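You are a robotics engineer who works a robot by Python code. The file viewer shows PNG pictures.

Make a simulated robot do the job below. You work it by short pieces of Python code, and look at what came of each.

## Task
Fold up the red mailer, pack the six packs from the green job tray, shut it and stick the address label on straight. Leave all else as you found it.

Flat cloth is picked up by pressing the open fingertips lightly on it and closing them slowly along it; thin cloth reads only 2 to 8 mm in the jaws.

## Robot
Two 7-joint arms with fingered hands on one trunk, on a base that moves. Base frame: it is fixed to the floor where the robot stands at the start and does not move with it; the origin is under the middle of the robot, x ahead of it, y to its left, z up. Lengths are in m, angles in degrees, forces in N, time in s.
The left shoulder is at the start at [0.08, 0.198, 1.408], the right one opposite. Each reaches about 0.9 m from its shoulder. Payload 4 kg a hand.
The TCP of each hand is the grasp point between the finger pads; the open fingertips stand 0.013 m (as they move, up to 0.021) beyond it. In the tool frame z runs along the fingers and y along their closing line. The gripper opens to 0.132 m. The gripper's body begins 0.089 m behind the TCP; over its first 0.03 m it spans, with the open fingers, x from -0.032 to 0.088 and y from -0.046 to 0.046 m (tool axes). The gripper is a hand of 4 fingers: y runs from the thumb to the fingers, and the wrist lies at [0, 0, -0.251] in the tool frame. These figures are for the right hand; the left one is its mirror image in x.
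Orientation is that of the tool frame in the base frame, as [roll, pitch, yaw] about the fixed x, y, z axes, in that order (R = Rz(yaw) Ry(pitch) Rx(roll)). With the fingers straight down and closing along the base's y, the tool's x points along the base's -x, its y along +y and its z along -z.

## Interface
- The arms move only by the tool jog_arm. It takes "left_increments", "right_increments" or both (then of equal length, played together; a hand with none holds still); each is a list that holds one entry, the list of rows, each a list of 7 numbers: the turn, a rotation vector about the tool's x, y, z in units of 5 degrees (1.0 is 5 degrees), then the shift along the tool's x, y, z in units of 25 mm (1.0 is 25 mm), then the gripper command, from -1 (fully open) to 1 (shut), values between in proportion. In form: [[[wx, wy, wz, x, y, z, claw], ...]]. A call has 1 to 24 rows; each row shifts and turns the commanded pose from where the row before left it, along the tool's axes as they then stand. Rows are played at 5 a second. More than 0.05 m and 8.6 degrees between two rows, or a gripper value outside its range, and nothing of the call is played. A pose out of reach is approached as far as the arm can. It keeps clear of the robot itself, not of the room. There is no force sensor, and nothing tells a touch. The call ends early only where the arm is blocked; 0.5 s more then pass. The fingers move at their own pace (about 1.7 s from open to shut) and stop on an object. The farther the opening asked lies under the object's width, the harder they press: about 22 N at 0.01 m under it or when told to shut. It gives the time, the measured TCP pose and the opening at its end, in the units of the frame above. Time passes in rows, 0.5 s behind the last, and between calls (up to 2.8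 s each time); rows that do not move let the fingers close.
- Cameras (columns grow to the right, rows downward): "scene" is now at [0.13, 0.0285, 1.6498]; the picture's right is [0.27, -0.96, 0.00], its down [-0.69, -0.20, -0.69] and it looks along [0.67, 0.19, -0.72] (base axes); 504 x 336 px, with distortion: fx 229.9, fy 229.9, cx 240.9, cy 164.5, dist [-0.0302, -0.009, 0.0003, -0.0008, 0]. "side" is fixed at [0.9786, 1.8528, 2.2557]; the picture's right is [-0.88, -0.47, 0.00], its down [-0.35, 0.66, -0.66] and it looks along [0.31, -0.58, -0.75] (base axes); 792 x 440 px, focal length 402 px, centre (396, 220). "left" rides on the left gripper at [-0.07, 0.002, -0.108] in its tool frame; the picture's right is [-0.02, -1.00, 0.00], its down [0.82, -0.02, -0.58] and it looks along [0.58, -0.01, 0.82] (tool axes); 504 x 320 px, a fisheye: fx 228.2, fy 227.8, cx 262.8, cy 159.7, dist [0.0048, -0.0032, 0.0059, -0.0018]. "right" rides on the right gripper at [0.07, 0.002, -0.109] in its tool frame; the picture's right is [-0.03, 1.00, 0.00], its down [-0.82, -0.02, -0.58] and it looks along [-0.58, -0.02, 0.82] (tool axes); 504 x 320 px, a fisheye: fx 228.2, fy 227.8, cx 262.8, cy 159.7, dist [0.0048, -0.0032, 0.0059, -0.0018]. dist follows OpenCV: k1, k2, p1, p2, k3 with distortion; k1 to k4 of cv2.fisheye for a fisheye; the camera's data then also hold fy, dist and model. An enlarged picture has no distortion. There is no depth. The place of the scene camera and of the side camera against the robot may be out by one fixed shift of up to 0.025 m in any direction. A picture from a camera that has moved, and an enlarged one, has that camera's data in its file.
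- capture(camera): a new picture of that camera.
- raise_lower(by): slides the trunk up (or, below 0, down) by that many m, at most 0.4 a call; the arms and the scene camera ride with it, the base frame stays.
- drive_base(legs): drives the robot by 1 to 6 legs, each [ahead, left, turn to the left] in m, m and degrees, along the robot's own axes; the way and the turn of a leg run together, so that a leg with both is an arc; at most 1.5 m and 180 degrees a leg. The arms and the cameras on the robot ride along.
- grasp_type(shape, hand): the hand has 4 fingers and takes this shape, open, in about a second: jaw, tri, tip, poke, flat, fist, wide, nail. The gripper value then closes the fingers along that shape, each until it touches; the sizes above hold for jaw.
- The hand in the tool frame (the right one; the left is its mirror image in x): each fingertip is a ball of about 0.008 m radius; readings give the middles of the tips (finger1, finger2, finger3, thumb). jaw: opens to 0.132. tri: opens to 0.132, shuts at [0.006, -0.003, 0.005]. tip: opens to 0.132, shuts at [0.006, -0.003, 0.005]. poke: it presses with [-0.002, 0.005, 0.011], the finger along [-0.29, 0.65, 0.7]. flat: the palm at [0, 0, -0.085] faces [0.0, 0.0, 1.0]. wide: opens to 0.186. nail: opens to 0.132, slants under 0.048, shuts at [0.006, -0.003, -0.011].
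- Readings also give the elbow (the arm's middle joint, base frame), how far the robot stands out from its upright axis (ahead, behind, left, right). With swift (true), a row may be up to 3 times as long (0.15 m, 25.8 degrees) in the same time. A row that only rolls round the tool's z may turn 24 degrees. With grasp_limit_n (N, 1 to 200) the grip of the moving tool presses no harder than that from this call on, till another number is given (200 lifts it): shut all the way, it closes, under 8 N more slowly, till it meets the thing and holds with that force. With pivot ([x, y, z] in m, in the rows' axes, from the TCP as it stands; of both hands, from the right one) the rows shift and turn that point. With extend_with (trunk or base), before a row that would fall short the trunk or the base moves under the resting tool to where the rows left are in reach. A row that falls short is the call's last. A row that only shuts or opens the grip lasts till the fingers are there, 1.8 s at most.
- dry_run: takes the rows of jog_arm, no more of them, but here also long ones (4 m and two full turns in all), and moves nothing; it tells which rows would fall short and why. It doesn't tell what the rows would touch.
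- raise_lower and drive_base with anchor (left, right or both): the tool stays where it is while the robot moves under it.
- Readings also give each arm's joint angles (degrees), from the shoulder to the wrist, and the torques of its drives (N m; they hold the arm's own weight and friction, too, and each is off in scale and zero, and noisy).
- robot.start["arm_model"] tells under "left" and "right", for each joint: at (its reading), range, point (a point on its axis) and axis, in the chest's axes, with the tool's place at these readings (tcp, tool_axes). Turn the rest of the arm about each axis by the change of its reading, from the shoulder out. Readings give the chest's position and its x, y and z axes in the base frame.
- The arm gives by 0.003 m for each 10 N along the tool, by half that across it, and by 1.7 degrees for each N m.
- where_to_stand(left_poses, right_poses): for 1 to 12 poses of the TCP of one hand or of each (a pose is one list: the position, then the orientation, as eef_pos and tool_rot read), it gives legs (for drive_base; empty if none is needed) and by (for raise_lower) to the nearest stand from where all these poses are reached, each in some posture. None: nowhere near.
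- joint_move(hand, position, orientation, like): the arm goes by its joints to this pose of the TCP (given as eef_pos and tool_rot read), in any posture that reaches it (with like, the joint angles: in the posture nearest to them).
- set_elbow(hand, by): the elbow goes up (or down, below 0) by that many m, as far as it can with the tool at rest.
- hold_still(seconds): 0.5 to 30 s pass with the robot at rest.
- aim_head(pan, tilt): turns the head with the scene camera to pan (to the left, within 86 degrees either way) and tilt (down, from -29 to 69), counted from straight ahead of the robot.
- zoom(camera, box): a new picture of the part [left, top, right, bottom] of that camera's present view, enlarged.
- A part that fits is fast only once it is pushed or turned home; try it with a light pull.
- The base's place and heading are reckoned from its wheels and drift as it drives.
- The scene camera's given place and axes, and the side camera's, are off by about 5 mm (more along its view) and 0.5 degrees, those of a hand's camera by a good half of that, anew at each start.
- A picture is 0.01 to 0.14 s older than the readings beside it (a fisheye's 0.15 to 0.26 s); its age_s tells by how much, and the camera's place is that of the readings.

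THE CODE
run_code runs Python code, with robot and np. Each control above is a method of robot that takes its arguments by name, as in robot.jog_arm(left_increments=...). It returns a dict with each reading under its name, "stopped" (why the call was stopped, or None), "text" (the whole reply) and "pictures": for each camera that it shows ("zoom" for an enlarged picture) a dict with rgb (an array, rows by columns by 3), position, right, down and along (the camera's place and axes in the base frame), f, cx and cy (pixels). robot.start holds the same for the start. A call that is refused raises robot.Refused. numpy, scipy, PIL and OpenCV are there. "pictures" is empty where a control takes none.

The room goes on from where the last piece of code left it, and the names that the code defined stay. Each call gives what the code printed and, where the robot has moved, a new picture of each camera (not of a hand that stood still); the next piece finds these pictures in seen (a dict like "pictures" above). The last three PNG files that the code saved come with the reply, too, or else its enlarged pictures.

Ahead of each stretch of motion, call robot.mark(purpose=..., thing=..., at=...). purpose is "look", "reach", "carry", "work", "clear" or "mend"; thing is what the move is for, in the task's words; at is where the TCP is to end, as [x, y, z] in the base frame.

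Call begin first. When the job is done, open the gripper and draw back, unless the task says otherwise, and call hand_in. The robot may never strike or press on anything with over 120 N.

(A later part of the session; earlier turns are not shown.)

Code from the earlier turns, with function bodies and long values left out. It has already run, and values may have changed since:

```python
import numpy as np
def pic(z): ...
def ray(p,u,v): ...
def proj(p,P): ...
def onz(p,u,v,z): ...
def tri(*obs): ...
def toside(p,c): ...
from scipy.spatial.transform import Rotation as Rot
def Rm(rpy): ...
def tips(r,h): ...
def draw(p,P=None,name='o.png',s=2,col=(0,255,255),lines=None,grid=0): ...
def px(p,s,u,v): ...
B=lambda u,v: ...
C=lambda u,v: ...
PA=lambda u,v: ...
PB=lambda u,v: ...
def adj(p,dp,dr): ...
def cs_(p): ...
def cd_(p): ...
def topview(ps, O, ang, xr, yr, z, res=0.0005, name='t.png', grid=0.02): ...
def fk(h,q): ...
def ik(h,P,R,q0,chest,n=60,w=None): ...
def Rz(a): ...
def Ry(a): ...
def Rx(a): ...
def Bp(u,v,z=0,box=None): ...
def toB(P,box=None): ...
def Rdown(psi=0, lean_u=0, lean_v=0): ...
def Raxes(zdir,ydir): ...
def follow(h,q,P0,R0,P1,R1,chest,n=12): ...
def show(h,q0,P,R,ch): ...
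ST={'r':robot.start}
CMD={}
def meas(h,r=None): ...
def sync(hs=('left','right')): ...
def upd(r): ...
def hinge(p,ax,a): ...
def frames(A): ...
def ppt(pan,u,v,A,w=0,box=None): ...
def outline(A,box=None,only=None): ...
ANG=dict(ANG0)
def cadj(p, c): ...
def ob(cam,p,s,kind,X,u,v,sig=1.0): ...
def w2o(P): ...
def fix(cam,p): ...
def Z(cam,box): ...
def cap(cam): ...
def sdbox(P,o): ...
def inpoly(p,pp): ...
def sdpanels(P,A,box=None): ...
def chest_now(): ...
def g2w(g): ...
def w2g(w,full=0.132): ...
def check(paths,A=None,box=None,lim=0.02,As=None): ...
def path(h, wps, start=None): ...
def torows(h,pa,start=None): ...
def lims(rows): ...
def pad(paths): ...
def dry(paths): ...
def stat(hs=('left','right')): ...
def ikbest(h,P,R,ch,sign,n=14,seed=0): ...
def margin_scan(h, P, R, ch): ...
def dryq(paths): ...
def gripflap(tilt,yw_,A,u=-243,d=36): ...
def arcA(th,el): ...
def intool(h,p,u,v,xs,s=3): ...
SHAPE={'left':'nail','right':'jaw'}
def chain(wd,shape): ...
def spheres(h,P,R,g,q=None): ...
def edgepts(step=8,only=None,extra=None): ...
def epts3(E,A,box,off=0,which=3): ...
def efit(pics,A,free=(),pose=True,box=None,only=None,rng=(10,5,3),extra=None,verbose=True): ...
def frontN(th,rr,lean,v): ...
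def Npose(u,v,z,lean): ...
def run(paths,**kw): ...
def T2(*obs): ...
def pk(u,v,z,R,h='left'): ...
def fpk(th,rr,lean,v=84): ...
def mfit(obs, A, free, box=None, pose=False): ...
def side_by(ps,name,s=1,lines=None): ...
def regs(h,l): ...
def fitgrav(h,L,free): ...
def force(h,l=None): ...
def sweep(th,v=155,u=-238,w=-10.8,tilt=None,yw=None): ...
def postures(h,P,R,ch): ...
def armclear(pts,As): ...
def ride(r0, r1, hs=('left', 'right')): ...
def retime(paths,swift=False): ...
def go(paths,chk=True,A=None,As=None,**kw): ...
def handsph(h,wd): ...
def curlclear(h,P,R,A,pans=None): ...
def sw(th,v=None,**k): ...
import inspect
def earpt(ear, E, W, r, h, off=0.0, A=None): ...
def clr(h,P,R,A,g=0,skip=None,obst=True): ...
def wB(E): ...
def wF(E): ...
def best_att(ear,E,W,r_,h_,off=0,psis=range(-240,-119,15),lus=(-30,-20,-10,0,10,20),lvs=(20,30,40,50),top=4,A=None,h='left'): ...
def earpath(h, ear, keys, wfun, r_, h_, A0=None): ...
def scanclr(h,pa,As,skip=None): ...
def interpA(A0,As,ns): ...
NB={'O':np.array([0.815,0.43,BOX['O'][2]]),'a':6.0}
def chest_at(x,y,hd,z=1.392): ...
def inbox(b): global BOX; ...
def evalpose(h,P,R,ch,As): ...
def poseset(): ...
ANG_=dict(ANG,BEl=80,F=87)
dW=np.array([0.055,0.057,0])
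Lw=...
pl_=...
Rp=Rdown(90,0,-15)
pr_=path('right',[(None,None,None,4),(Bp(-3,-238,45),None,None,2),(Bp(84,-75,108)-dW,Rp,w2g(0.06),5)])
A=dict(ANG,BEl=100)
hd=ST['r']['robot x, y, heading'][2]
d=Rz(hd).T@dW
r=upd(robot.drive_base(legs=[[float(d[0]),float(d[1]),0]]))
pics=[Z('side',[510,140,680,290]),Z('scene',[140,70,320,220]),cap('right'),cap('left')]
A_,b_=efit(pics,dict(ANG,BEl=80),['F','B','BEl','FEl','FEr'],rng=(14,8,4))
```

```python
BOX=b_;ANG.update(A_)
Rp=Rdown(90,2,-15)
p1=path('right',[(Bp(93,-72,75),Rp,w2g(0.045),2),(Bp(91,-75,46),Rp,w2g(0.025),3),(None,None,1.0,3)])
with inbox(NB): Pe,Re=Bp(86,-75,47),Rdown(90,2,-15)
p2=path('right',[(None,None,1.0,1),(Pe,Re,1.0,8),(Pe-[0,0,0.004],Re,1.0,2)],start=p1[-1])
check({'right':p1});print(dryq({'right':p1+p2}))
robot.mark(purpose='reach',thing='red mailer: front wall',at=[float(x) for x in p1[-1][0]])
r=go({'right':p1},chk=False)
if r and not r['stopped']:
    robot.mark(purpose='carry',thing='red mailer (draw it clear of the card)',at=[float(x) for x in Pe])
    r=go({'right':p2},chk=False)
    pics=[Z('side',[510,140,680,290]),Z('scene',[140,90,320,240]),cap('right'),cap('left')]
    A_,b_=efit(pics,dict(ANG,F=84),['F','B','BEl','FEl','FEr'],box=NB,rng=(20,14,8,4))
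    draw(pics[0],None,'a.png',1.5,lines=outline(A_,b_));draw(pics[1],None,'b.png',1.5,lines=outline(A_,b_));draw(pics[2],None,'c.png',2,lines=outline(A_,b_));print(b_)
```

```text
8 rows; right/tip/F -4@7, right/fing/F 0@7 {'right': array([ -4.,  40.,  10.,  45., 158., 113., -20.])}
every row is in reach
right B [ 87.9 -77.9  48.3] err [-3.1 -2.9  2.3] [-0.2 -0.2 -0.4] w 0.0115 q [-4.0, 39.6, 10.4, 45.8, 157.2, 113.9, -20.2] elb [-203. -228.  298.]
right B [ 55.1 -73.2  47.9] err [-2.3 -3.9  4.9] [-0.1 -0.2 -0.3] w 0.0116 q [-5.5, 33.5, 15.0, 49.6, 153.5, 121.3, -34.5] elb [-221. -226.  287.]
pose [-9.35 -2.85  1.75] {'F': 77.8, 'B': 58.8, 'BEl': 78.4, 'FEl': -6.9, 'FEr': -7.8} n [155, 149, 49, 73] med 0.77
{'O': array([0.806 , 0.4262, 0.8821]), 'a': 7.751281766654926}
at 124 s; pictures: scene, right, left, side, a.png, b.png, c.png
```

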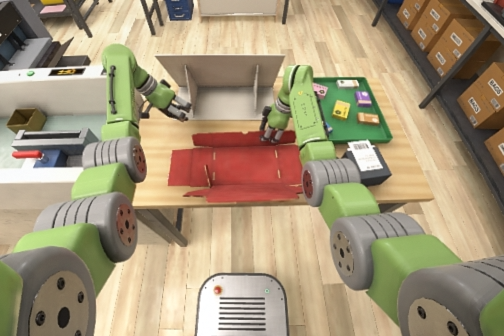

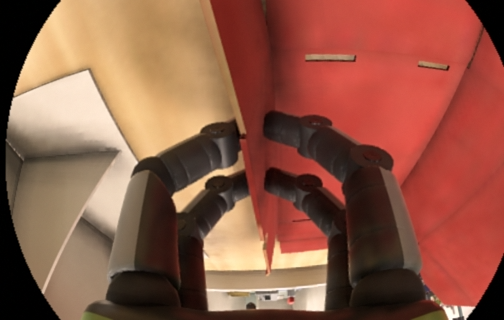

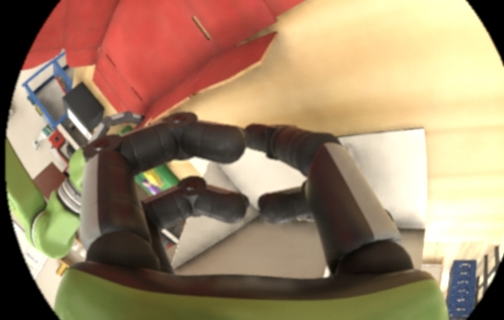

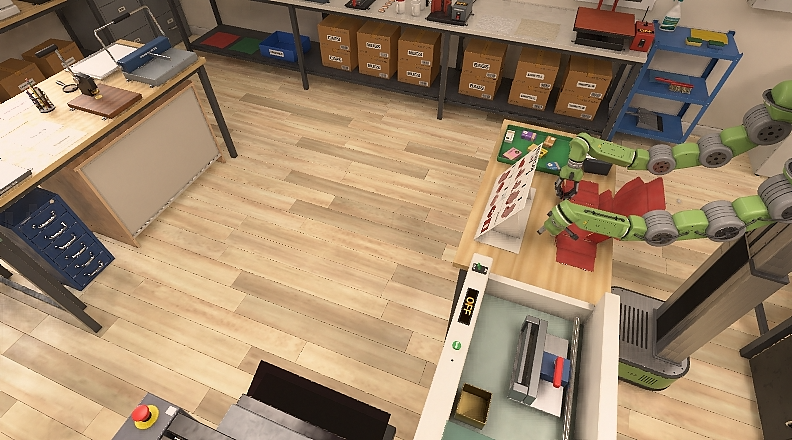

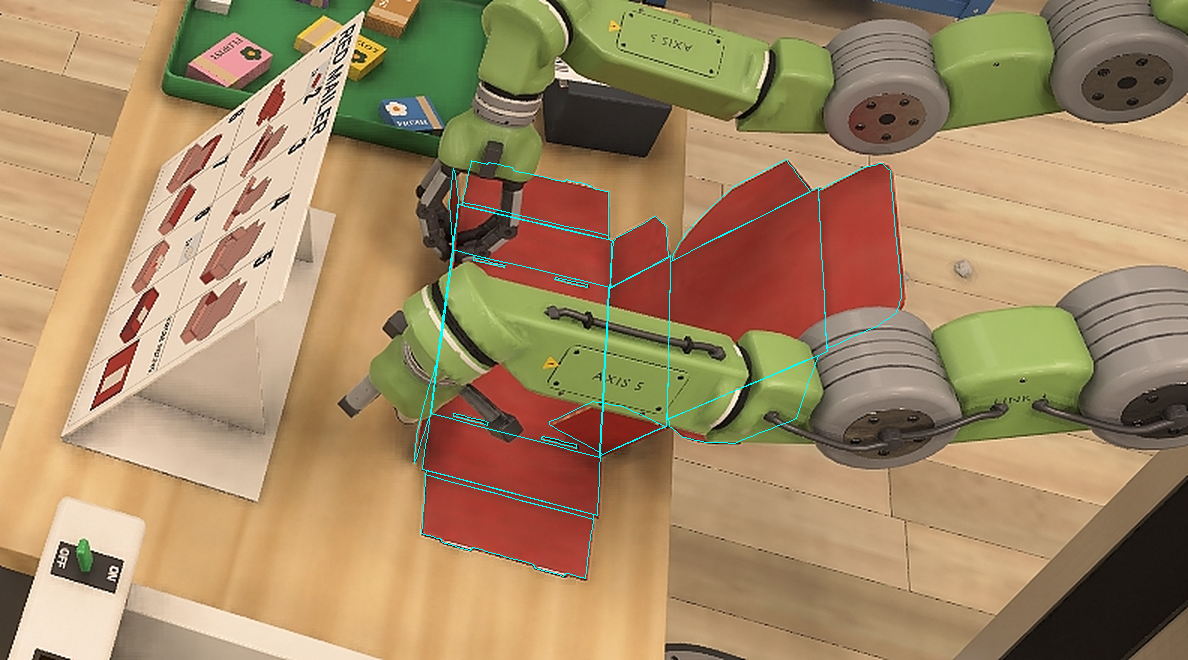

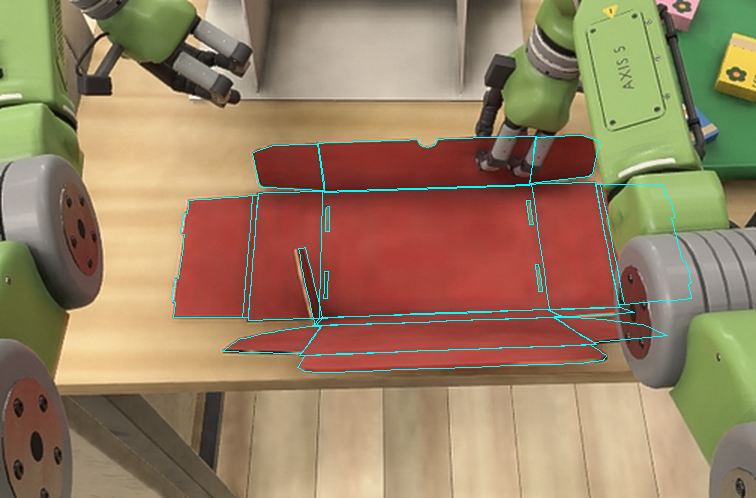

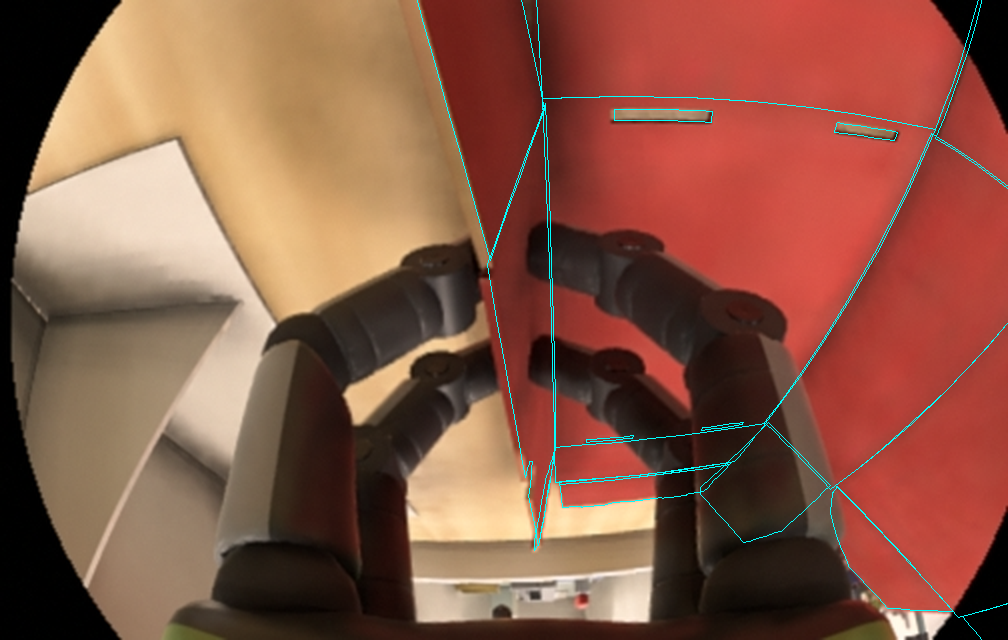

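```python
BOX=b_;ANG.update(A_)
print(ST['r']['right_fingertips']);P,R=meas('right');print(np.round([toB(P+R@np.array(t)) for t in ST['r']['right_fingertips']],1));stat()
p=Z('right',[190,80,330,220]);draw(p,None,'a.png',1.5)
p=Z('side',[570,175,630,215]);draw(p,None,'b.png',1)
p=Z('left',[60,80,200,180]);draw(p,None,'c.png',1.5)
```

```text
[[0.0176, 0.0057, 0.0027], [-0.0175, 0.0047, 0.0014], [-0.0175, -0.0075, 0.0025], [0.0184, -0.0067, 0.0016]]
[[ 83.4 -94.3  41. ]
 [ 85.9 -60.8  51.2]
 [ 98.1 -61.   49.8]
 [ 95.7 -95.8  41.4]]
left B [128.7 206.4 114.3] err [-3.8 -4.1  3.2] [ 0.2 -0.4  0.1] w 0.0002 q [13.4, 41.9, 13.3, 44.7, 78.7, -132.2, -79.0] elb [-174.  277.  319.]
right B [ 89.9 -78.2  47.9] err [-3.2 -3.2  4.9] [-0.1 -0.2 -0.3] w 0.0116 q [-5.5, 33.5, 15.0, 49.6, 153.5, 121.3, -34.5] elb [-215. -157.  287.]
at 124 s; pictures: a.png, b.png, c.png
```

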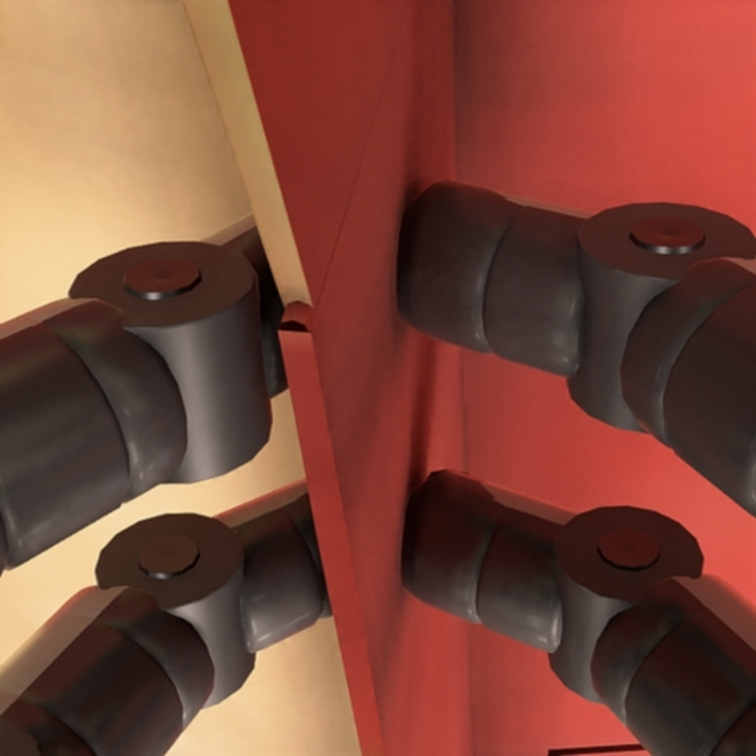

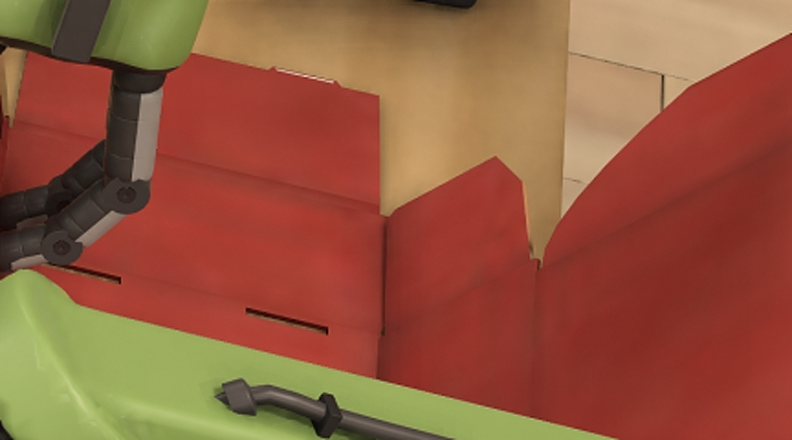

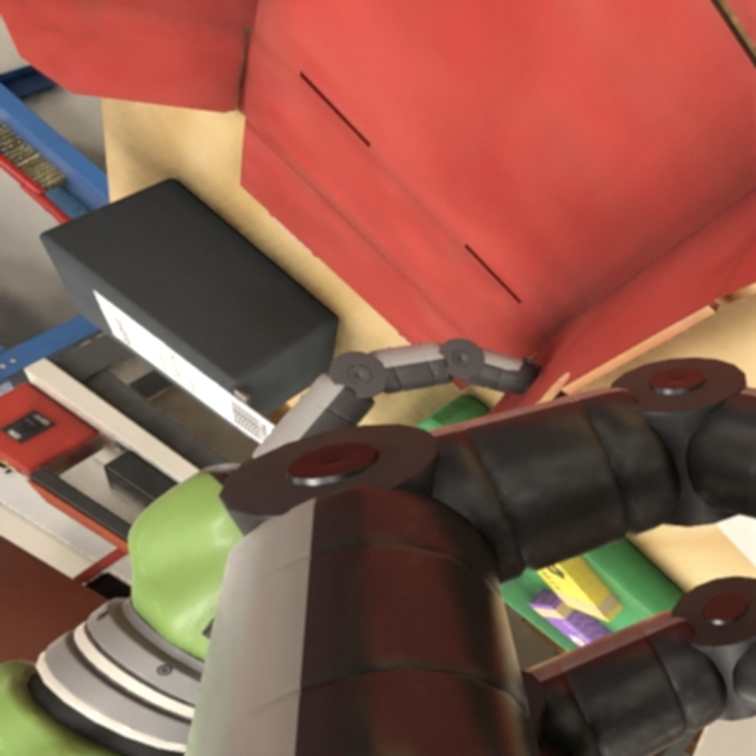

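```python
wF=lambda E:78.0
q1,A1=earpt('FEl',-7,78,60,46,9)
w0=[(*pk(*q1,Rdown(-222,4,32)),None,4)]
keys=[(0,(-222,2,34),2),(22,(-221,0,37),2),(45,(-218,-2,39),2),(70,(-210,-5,40),2),(95,(-200,-8,38),2),(122,(-186,-12,33),2),(152,(-170,-14,27),3)]
w1,As1=earpath('left','FEl',keys,wF,59,46)
pa=path('left',w0+w1);As=interpA(ANG,[ANG]+As1,[w[3] for w in w0+w1])
scanclr('left',pa,As,skip=['FEl']);check({'left':pa},As=As);print(np.round(q1),toB(CMD['left'][0]))
```

```text
0:FEl43 1:FEl25 2:FEl14 3:FEl11 4:FEl9 5:FEl5 6:FEl9 7:FEl12 8:FEl14 9:FEl15 10:FEl17 11:FEl17 12:FEl18 13:FEl18 14:FEl17 15:FEl18 16:FEl17 17:FEl17 18:FEl14
19 rows; right/tip/F -6@5, left/tip/FEl -0@14, right/fing/F 6@5, left/arm/Dl 11@18, right/arm/T 12@0 {'left': array([  -2.,    8.,   22.,   78.,   62., -111.,  -38.])}
[115. 175.  39.] [132.5086 210.5659 111.1329]
at 124 s; pictures: none, as the robot has not moved
```

```python
robot.mark(purpose='work',thing='red mailer: left front ear',at=[float(x) for x in pa[-1][0]])
r=go({'left':pa},chk=False)
pics=[Z('side',[510,140,680,290]),Z('scene',[140,90,320,240]),cap('right'),cap('left')]
A_,b_=efit(pics,dict(ANG,FEl=150),['F','B','BEl','FEl','FEr'],rng=(14,8,4))
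draw(pics[0],None,'a.png',1.5,lines=outline(A_,b_));draw(pics[1],None,'b.png',1.5,lines=outline(A_,b_));draw(pics[3],None,'c.png',2,lines=outline(A_,b_));print(b_)
```

```text
left B [48.8 68.2 57.4] err [-4.2 -4.3  1.7] [ 0.3 -0.5  0.2] w 0.0002 q [-3.1, 4.5, 26.3, 77.3, 60.7, -110.3, -37.7] elb [-310.  212.  217.]
pose [-2.37 -1.17  0.67] {'F': 78.1, 'B': 59.0, 'BEl': 81.1, 'FEl': 154.5, 'FEr': -9.1} n [174, 90, 45, 50] med 0.75
{'O': array([0.8038, 0.4247, 0.8821]), 'a': 8.42502865935832}
at 129 s; pictures: scene, left, side, a.png, b.png, c.png
```

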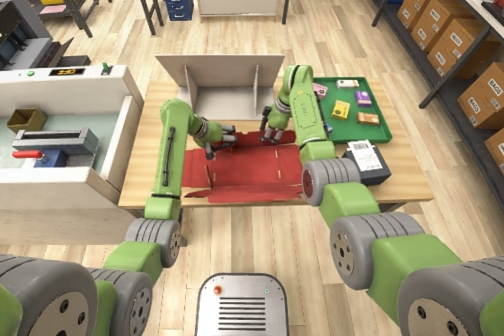

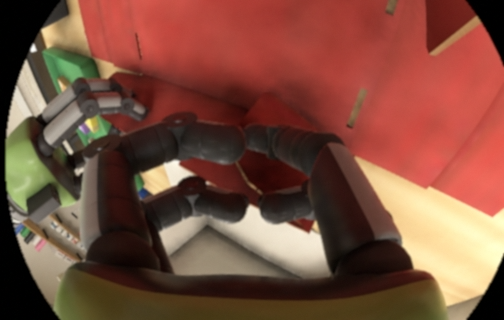

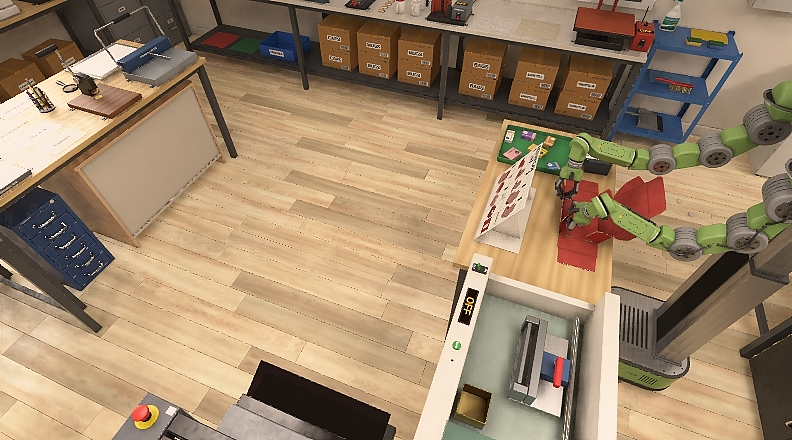

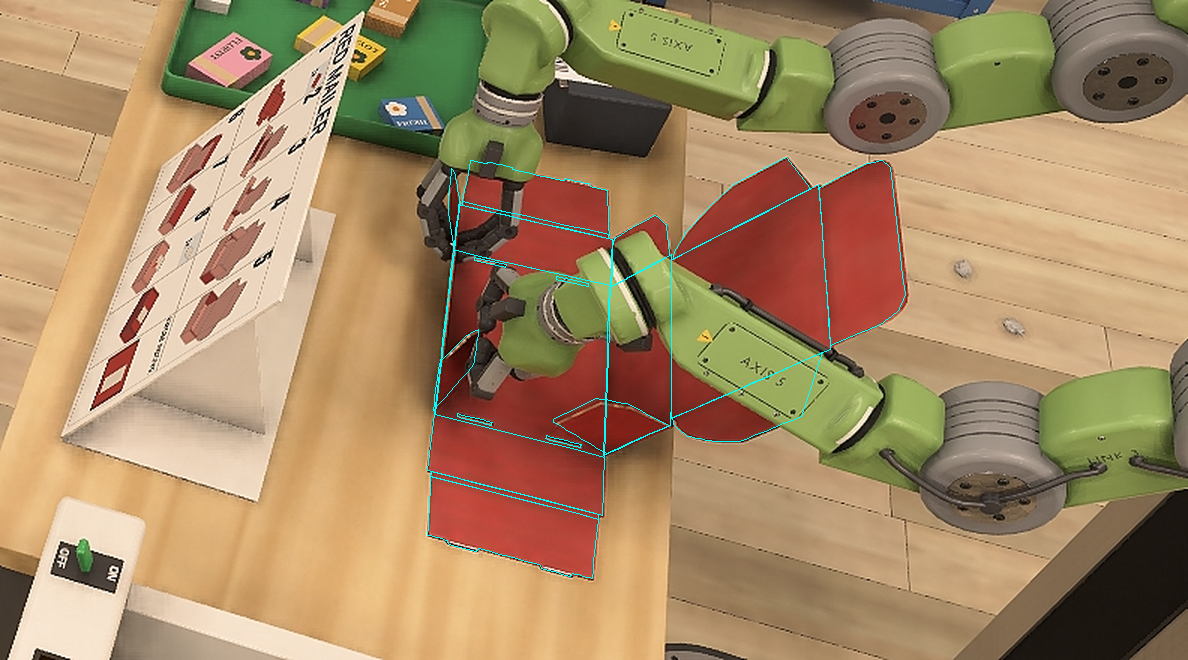

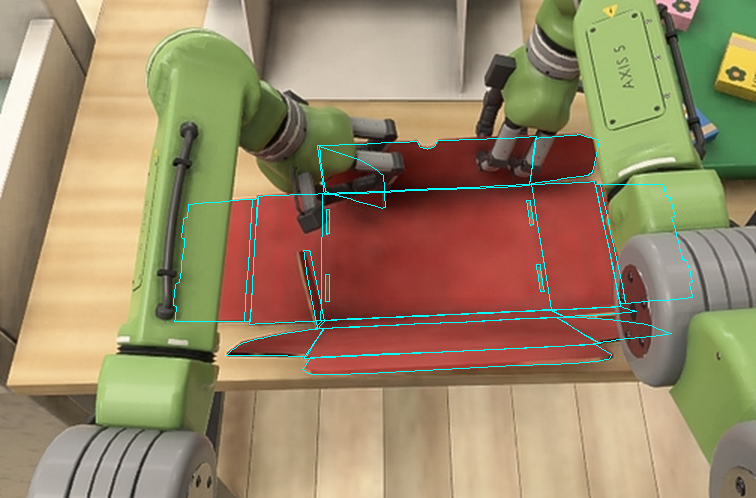

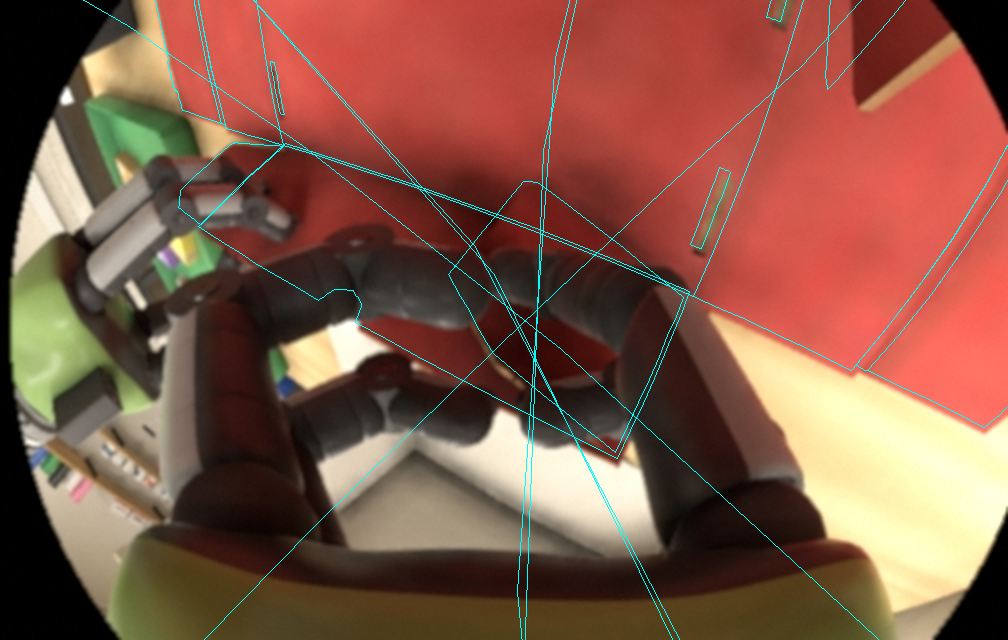

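```python
BOX=b_;ANG.update(F=78,B=59,BEl=79,FEl=80,FEr=-8)
CMD['left'][0]=CMD['left'][0]+Rz(BOX['a'])@np.array([-4,-4.2,2.4])/1000
CMD['right'][0]=CMD['right'][0]+Rz(BOX['a'])@np.array([-3.1,-3,2.3])/1000
stat()
for w in(0,0.02,0.04,0.07,0.1,0.132):print(w,np.round(np.array(chain(w,'jaw'))*1000).tolist())
def Bp(u,v,z=0,box=None):
    b=box or BOX;q=np.array([u,v,z],float)
    if 'M' in b:q=b['M'][:3,:3]@q+b['M'][:3,3]
    return b['O']+Rz(b['a'])@q/1000
def toB(P,box=None):
    b=box or BOX;q=(np.array(P)-b['O'])@Rz(b['a'])*1000
    return (q-b['M'][:3,3])@b['M'][:3,:3] if 'M' in b else q
def tiltM(ax,ang,p):
    M=np.eye(4);M[:3,:3]=Rot.from_rotvec(np.array(ax,float)*np.radians(ang)).as_matrix();M[:3,3]=np.array(p)-M[:3,:3]@np.array(p);return M
def yawbox(b,da,piv):
    P=Bp(*piv,0,box=b);return {'O':P+Rz(da)@(b['O']-P),'a':b['a']+da}
ch=chest_now();Aup=[dict(ANG,B=b) for b in(60,70,80,90)]
for da in(0,-3,-6,-9):
    b=yawbox(BOX,da,(80,-78))
    with inbox(b):
        L=[('left',Bp(47,300,35),Rdown(-180,0,35),[ANG]),('left',Bp(45,95,135),Rdown(-180,0,30),[ANG]),('left',Bp(45,95,68),Rdown(-180,0,28),Aup),('left',Bp(45,100,50),Rdown(-180,0,18),Aup[3:]),('left',Bp(45,117,38),Rdown(-180,0,10),Aup[3:]),('left',Bp(45,117,38),Rdown(-180,0,0),Aup[3:]),('right',Bp(81,-78,48),Rdown(90,0,-15),Aup)]
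        print(da,np.round(b['O'],3),[evalpose(h,P,R,ch,As) for h,P,R,As in L])
P,R=meas('right');print([(np.round(p[0]),round(p[1]),round(armclear(p[2],Aup)*1000)) for p in postures('right',P,R,ch)][::2])
```

```text
left B [52.  68.8 57.4] err [-0.3 -0.1 -0.7] [ 0.3 -0.6  0.2] w 0.0002 q [-3.1, 4.5, 26.3, 77.3, 60.7, -110.3, -37.7] elb [-305.  217.  217.]
right B [ 90.1 -77.8  46.1] err [-1.4  0.1  0.8] [-0.1 -0.1 -0.3] w 0.0117 q [-5.5, 33.7, 14.8, 49.3, 153.5, 121.2, -34.5] elb [-218. -154.  285.]
0 [[8.0, 5.0], [18.0, -16.0], [36.0, -44.0], [33.0, -90.0]]
0.02 [[18.0, 5.0], [28.0, -16.0], [44.0, -45.0], [33.0, -90.0]]
0.04 [[28.0, 5.0], [38.0, -16.0], [50.0, -47.0], [33.0, -90.0]]
0.07 [[43.0, 5.0], [53.0, -16.0], [54.0, -49.0], [33.0, -90.0]]
0.1 [[58.0, 5.0], [68.0, -16.0], [54.0, -49.0], [33.0, -90.0]]
0.132 [[74.0, 5.0], [84.0, -16.0], [61.0, -53.0], [33.0, -90.0]]
0 [0.804 0.425 0.882] [(116, 148), (45, 106), (18, 59), (9, 45), (2, 32), (-5, 2), (-5, 5)]
-3 [0.807 0.429 0.882] [(119, 148), (39, 93), (11, 56), (11, 38), (5, 24), (-10, -5), (4, 13)]
-6 [0.811 0.434 0.882] [(142, 159), (33, 81), (11, 54), (9, 30), (7, 17), (-17, -12), (7, 20)]
-9 [0.815 0.438 0.882] [None, (22, 71), (13, 43), (11, 23), (5, 10), (-25, -19), (11, 28)]
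[(array([28., 54.,  6.]), 89, 6), (array([29., 45., 18.]), 93, 2), (array([33., 32., 32.]), 96, 0), (array([ 58., -21.,  61.]), 98, 0)]
at 129 s; pictures: none, as the robot has not moved
```

```python
Pr_,Rr_,_=CMD['right'];qr=toB(Pr_)
FB=yawbox(BOX,-3.5,(80,-78))   # where it will lie again
TB=dict(FB,M=tiltM((0,-1,0),13.5,(-80,0,-2.7)))
Rr2=Rz(-3.5)@Rr_;Pr2=Bp(qr[0],qr[1],qr[2]+1,TB)
print(np.round(qr,1),np.round(toB(Pr2,FB),1))
with inbox(FB): Lpre=(Bp(42,318,100),Rdown(-180,-6,35))
pl_=path('left',[(*pk(24,100,66,Rdown(-174,-12,29)),None,3),(*pk(22,150,100,Rdown(-177,-10,31)),None,3),(*Lpre,None,5)])
pr_=path('right',[(None,None,None,5),(Pr2,Rr2,None,6)])
check({'left':pl_,'right':pr_},A=dict(ANG,FEl=110));print(dryq(retime({'left':pl_,'right':pr_})))
```

```text
[ 91.5 -78.   45.3] [ 75.3 -78.   85. ]
11 rows; right/tip/F -9@8, left/tip/FEl -9@0, right/fing/F -3@8, left/fing/FEl 3@0, right/arm/T 5@10, left/arm/Dl 19@0 {'left': array([  29.,   28.,   23.,   50.,   92., -143.,  -55.]), 'right': array([ -6.,  28.,  22.,  55., 147., 133., -36.])}
every row is in reach
at 129 s; pictures: scene, side
```

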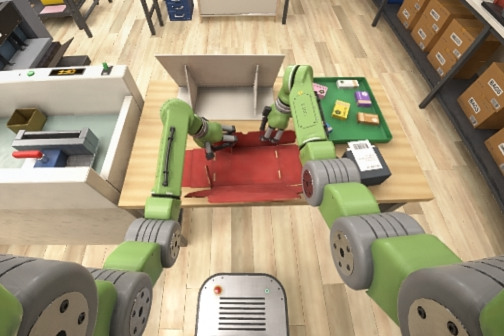

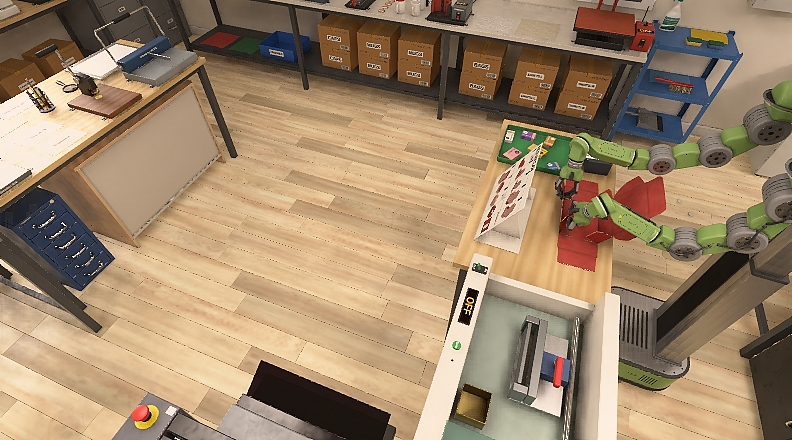

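```python
robot.mark(purpose='reach',thing='red mailer: left side panel (right hand tips the blank to open a gap)',at=[float(x) for x in Lpre[0]])
r=go({'left':pl_,'right':pr_},chk=False)
r=upd(robot.grasp_type(shape='jaw',hand='left'));SHAPE['left']='jaw';CMD['left'][2]=-1.0
BOX=FB;stat()
_ep=inspect.getsource(epts3);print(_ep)
pics=[Z('side',[510,140,680,290]),Z('scene',[130,90,310,240]),cap('right'),cap('left')]
for i,n in((0,'a'),(1,'b'),(3,'c')):draw(pics[i],None,n+'.png',2 if i==3 else 1.5,lines=outline(dict(ANG,B=55),TB))
```

```text
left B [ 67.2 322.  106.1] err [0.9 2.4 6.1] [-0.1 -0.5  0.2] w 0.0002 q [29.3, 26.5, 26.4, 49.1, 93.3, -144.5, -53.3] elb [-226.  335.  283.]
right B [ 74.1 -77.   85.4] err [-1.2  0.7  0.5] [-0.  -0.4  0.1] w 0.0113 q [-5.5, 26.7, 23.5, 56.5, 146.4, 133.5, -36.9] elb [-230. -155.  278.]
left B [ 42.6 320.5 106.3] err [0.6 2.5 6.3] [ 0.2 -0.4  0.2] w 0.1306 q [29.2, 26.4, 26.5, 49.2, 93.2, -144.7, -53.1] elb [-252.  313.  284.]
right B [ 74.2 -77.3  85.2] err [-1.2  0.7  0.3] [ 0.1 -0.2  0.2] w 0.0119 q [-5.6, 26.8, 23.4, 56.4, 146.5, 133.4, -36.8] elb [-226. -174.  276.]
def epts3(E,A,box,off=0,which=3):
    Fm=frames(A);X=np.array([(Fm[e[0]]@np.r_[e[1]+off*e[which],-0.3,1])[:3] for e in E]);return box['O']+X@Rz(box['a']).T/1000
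at 133 s; pictures: scene, right, left, side, a.png, b.png, c.png
```

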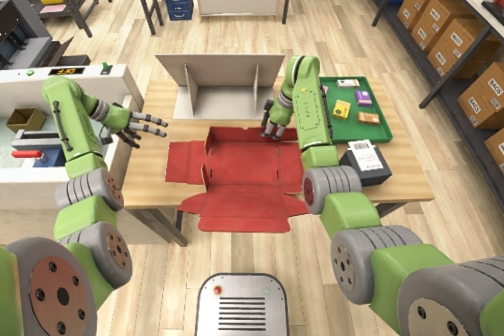

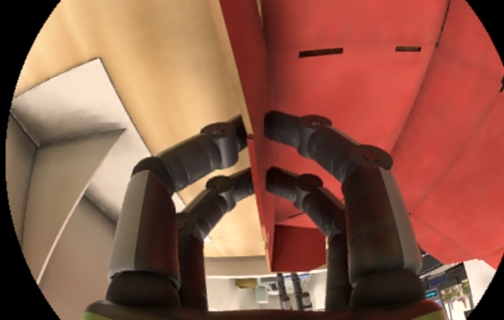

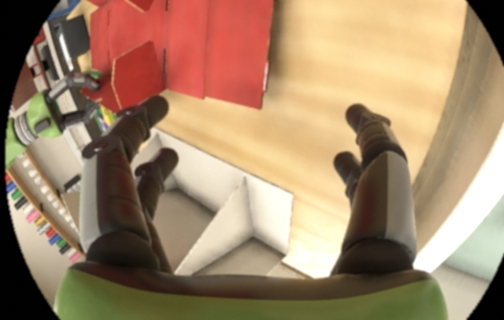

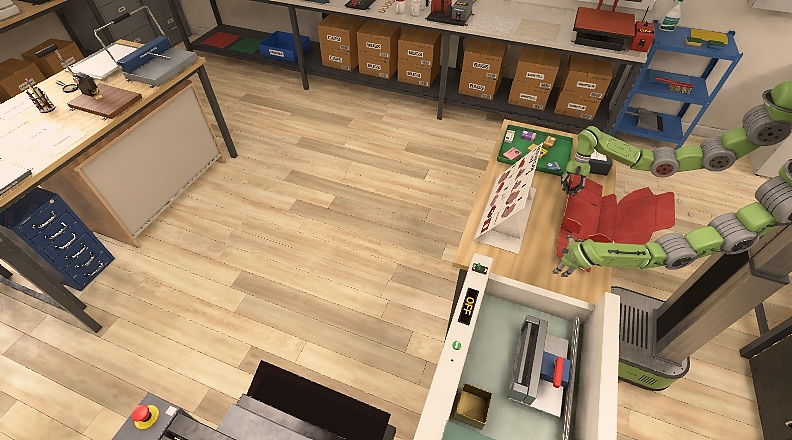

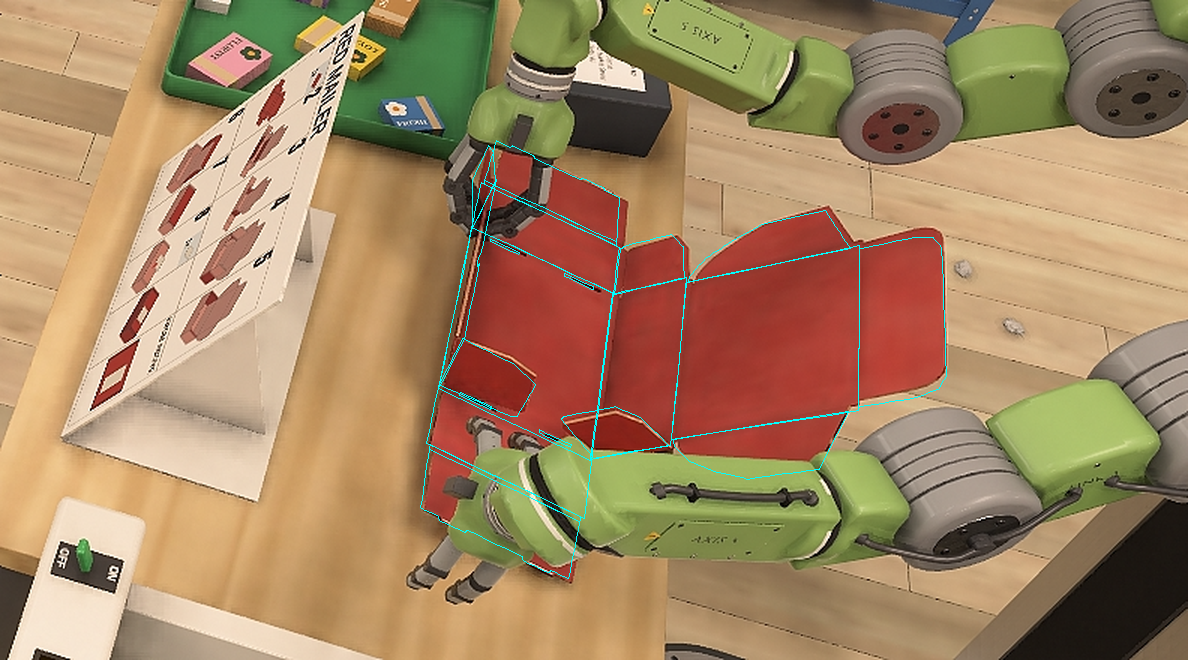

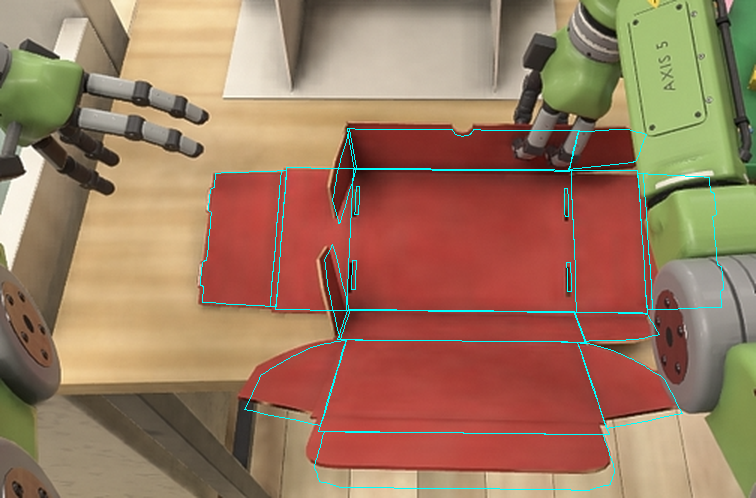

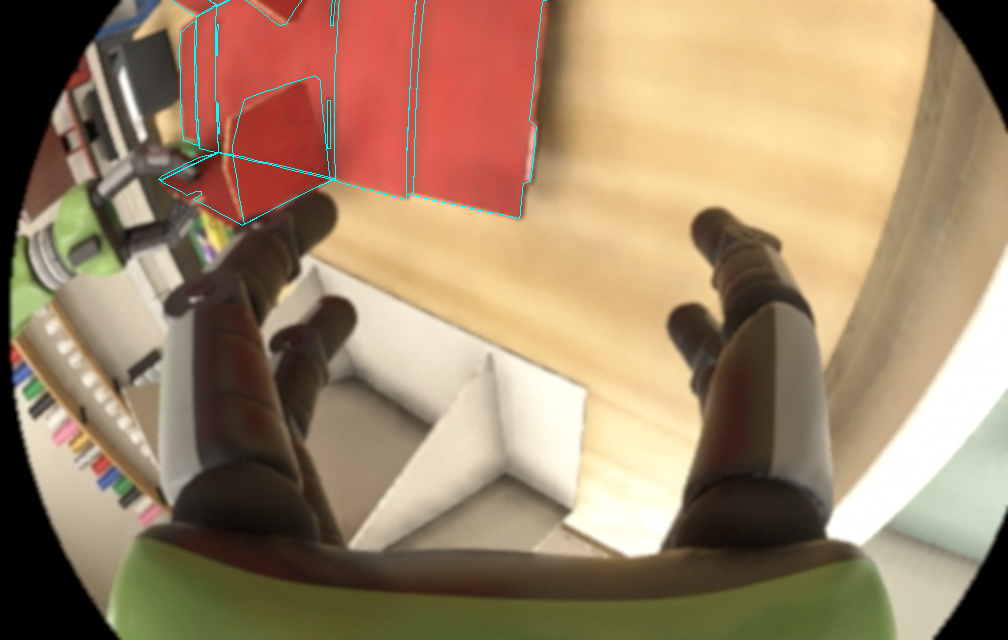

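```python
def epts3(E,A,box,off=0,which=3):
    Fm=frames(A);X=np.array([(Fm[e[0]]@np.r_[e[1]+off*e[which],-0.3,1])[:3] for e in E])
    if 'tilt' in A:
        M=tiltM((0,-1,0),A['tilt'],(-80,0,-2.7));X=X@M[:3,:3].T+M[:3,3]
    if 'roll' in A:
        M=tiltM((-1,0,0),A['roll'],(0,120.5,-2.7));X=X@M[:3,:3].T+M[:3,3]
    return box['O']+X@Rz(box['a']).T/1000
A_,b_=efit(pics,dict(ANG,B=58,tilt=13.5),['F','B','BEl','FEl','tilt'],box=FB,rng=(14,8,4))
BOX=b_;print(BOX);ANG.update(BEl=A_['BEl'],FEl=A_['FEl'])
def recen(h,k=1.0):
    P,R=meas(h);CMD[h][0]=CMD[h][0]+k*(P-CMD[h][0])
recen('left');stat()
def jawp(q,R,w,side):
    # pose with the middle of one pair of tips (side=+1: tool +y) at box point q
    return Bp(*q)-R@np.array([0,side*(w/2+0.008),0.005]),R,w2g(w)
def onpan(pan,u,v,w,A): return (frames(A)[pan]@np.array([u,v,w,1.0]))[:3]
W=0.07;U=44
wl=[(*jawp((U,312,30),Rdown(-180,-6,35),W,-1),4),(*jawp((U,288,10.5),Rdown(-180,-6,35),W,-1),3),(*jawp((U,258,11),Rdown(-180,-6,35),W,-1),3)]
AsL=[]
for S,lu,n in((16,-4,2),(28,-1,2),(42,0,2),(56,0,2),(70,0,2),(82,0,2),(91,0,2)):
    A=dict(ANG,Sl=S);AsL.append(A);wl.append((*jawp(onpan('Il',U,252,-11.1,A),Rdown(-180,lu,35),W,-1),n))
pl_=path('left',wl)
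Pdown=Bp(90,toB(CMD['right'][0])[1],43.5)
pr_=path('right',[(None,None,None,10),(Pdown,None,None,5)])
As=interpA(ANG,[ANG]*3+AsL,[w[3] for w in wl])
scanclr('left',pl_[:10],[ANG]);check({'left':pl_,'right':pr_},As=As);print(dryq(retime({'left':pl_,'right':pr_})))
with inbox(dict(BOX,M=tiltM((0,-1,0),A_['tilt'],(-80,0,-2.7)))): scanclr('left',pl_[:11],[ANG])
```

```text
pose [-4.77  1.82 -0.68] {'F': 69.4, 'B': 59.1, 'BEl': 77.9, 'FEl': 79.8, 'tilt': 13.7} n [141, 167, 52, 53] med 0.63
{'O': array([0.8031, 0.4315, 0.8821]), 'a': 4.249402197246228}
left B [ 43.6 319.2 106.3] err [0. 0. 0.] [ 0.2 -0.4  0.2] w 0.1306 q [29.2, 26.4, 26.5, 49.2, 93.2, -144.7, -53.1] elb [-251.  308.  284.]
right B [ 79.9 -78.1  85.2] err [-1.2  0.7  0.3] [ 0.1 -0.2  0.2] w 0.0119 q [-5.6, 26.8, 23.4, 56.4, 146.5, 133.4, -36.8] elb [-219. -178.  276.]
0:table42 1:table34 2:table27 3:table22 4:table14 5:table6 6:table3 7:Il1 8:Il0 9:Il1
24 rows; right/tip/F -9@12, left/tip/Il -9@10, left/fing/Il -6@11, right/fing/F -0@12, left/tip/table 3@6 {'left': array([   5.,   14.,   42.,   57.,   96., -146.,  -22.]), 'right': array([ -5.,  32.,  15.,  51., 153., 122., -31.])}
every row is in reach
0:table42 1:table34 2:table27 3:table22 4:table14 5:table6 6:table3 7:table3 8:Il1 9:Il-6 10:Il-9
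at 133 s; pictures: scene, side
```

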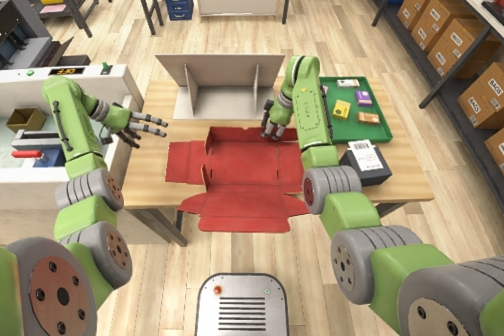

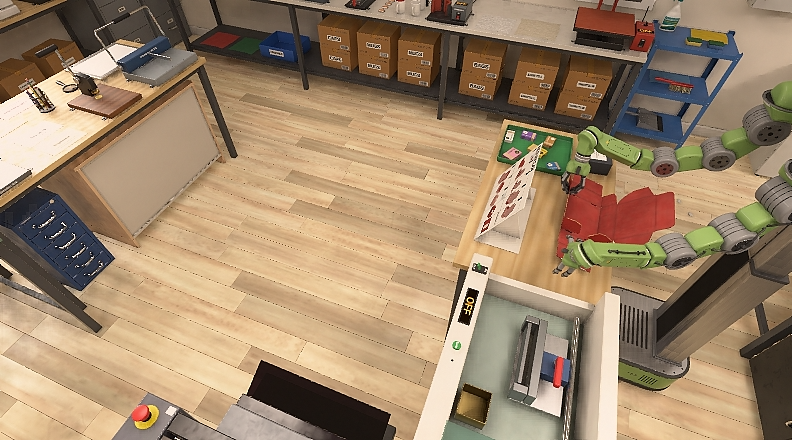

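```python
ns=[3,3,3,4,2,2,2,2,1,2]
wl=[w[:3]+(n,) for w,n in zip(wl,ns)]
pl_=path('left',wl);pr_=path('right',[(None,None,None,9),(Pdown,None,None,4)])
print(len(retime({'left':pl_,'right':pr_})['left']))
robot.mark(purpose='work',thing='red mailer: left side wall',at=[float(x) for x in pl_[-1][0]])
r=go({'left':pl_,'right':pr_},chk=False)
pics=[Z('side',[510,140,680,290]),Z('scene',[130,90,310,240]),cap('right'),cap('left')]
A_,b_=efit(pics,dict(ANG,F=77,Sl=86,R1l=4,R2l=3,BEl=86,FEl=86),['F','B','Sl','R1l'],rng=(14,8,4))
for i,n in((0,'a'),(1,'b'),(3,'c')):draw(pics[i],None,n+'.png',2 if i==3 else 1.5,lines=outline(A_,b_,only=['base','F','FEl','BEl','Sl','Rl','Il','Sr','Ir','B']))
```

```text
24
left B [ 42.5  94.2 152.9] err [-1.5 -1.8 -6.5] [ 0.2 -0.7  0.1] w 0.0692 q [4.3, 13.4, 39.9, 60.8, 96.1, -145.7, -21.6] elb [-254.  210.  270.]
right B [ 89.6 -77.9  46.9] err [-0.4  1.   3.4] [ 0.1 -0.4  0.2] w 0.0122 q [-5.4, 29.4, 19.7, 50.1, 153.4, 121.9, -31.7] elb [-212. -175.  278.]
pose [-2.64 -1.74  1.47] {'F': 77.3, 'B': 59.9, 'Sl': 88.3, 'R1l': 6.2} n [103, 107, 43, 40] med 0.83
at 138 s; pictures: scene, right, left, side, a.png, b.png, c.png
```

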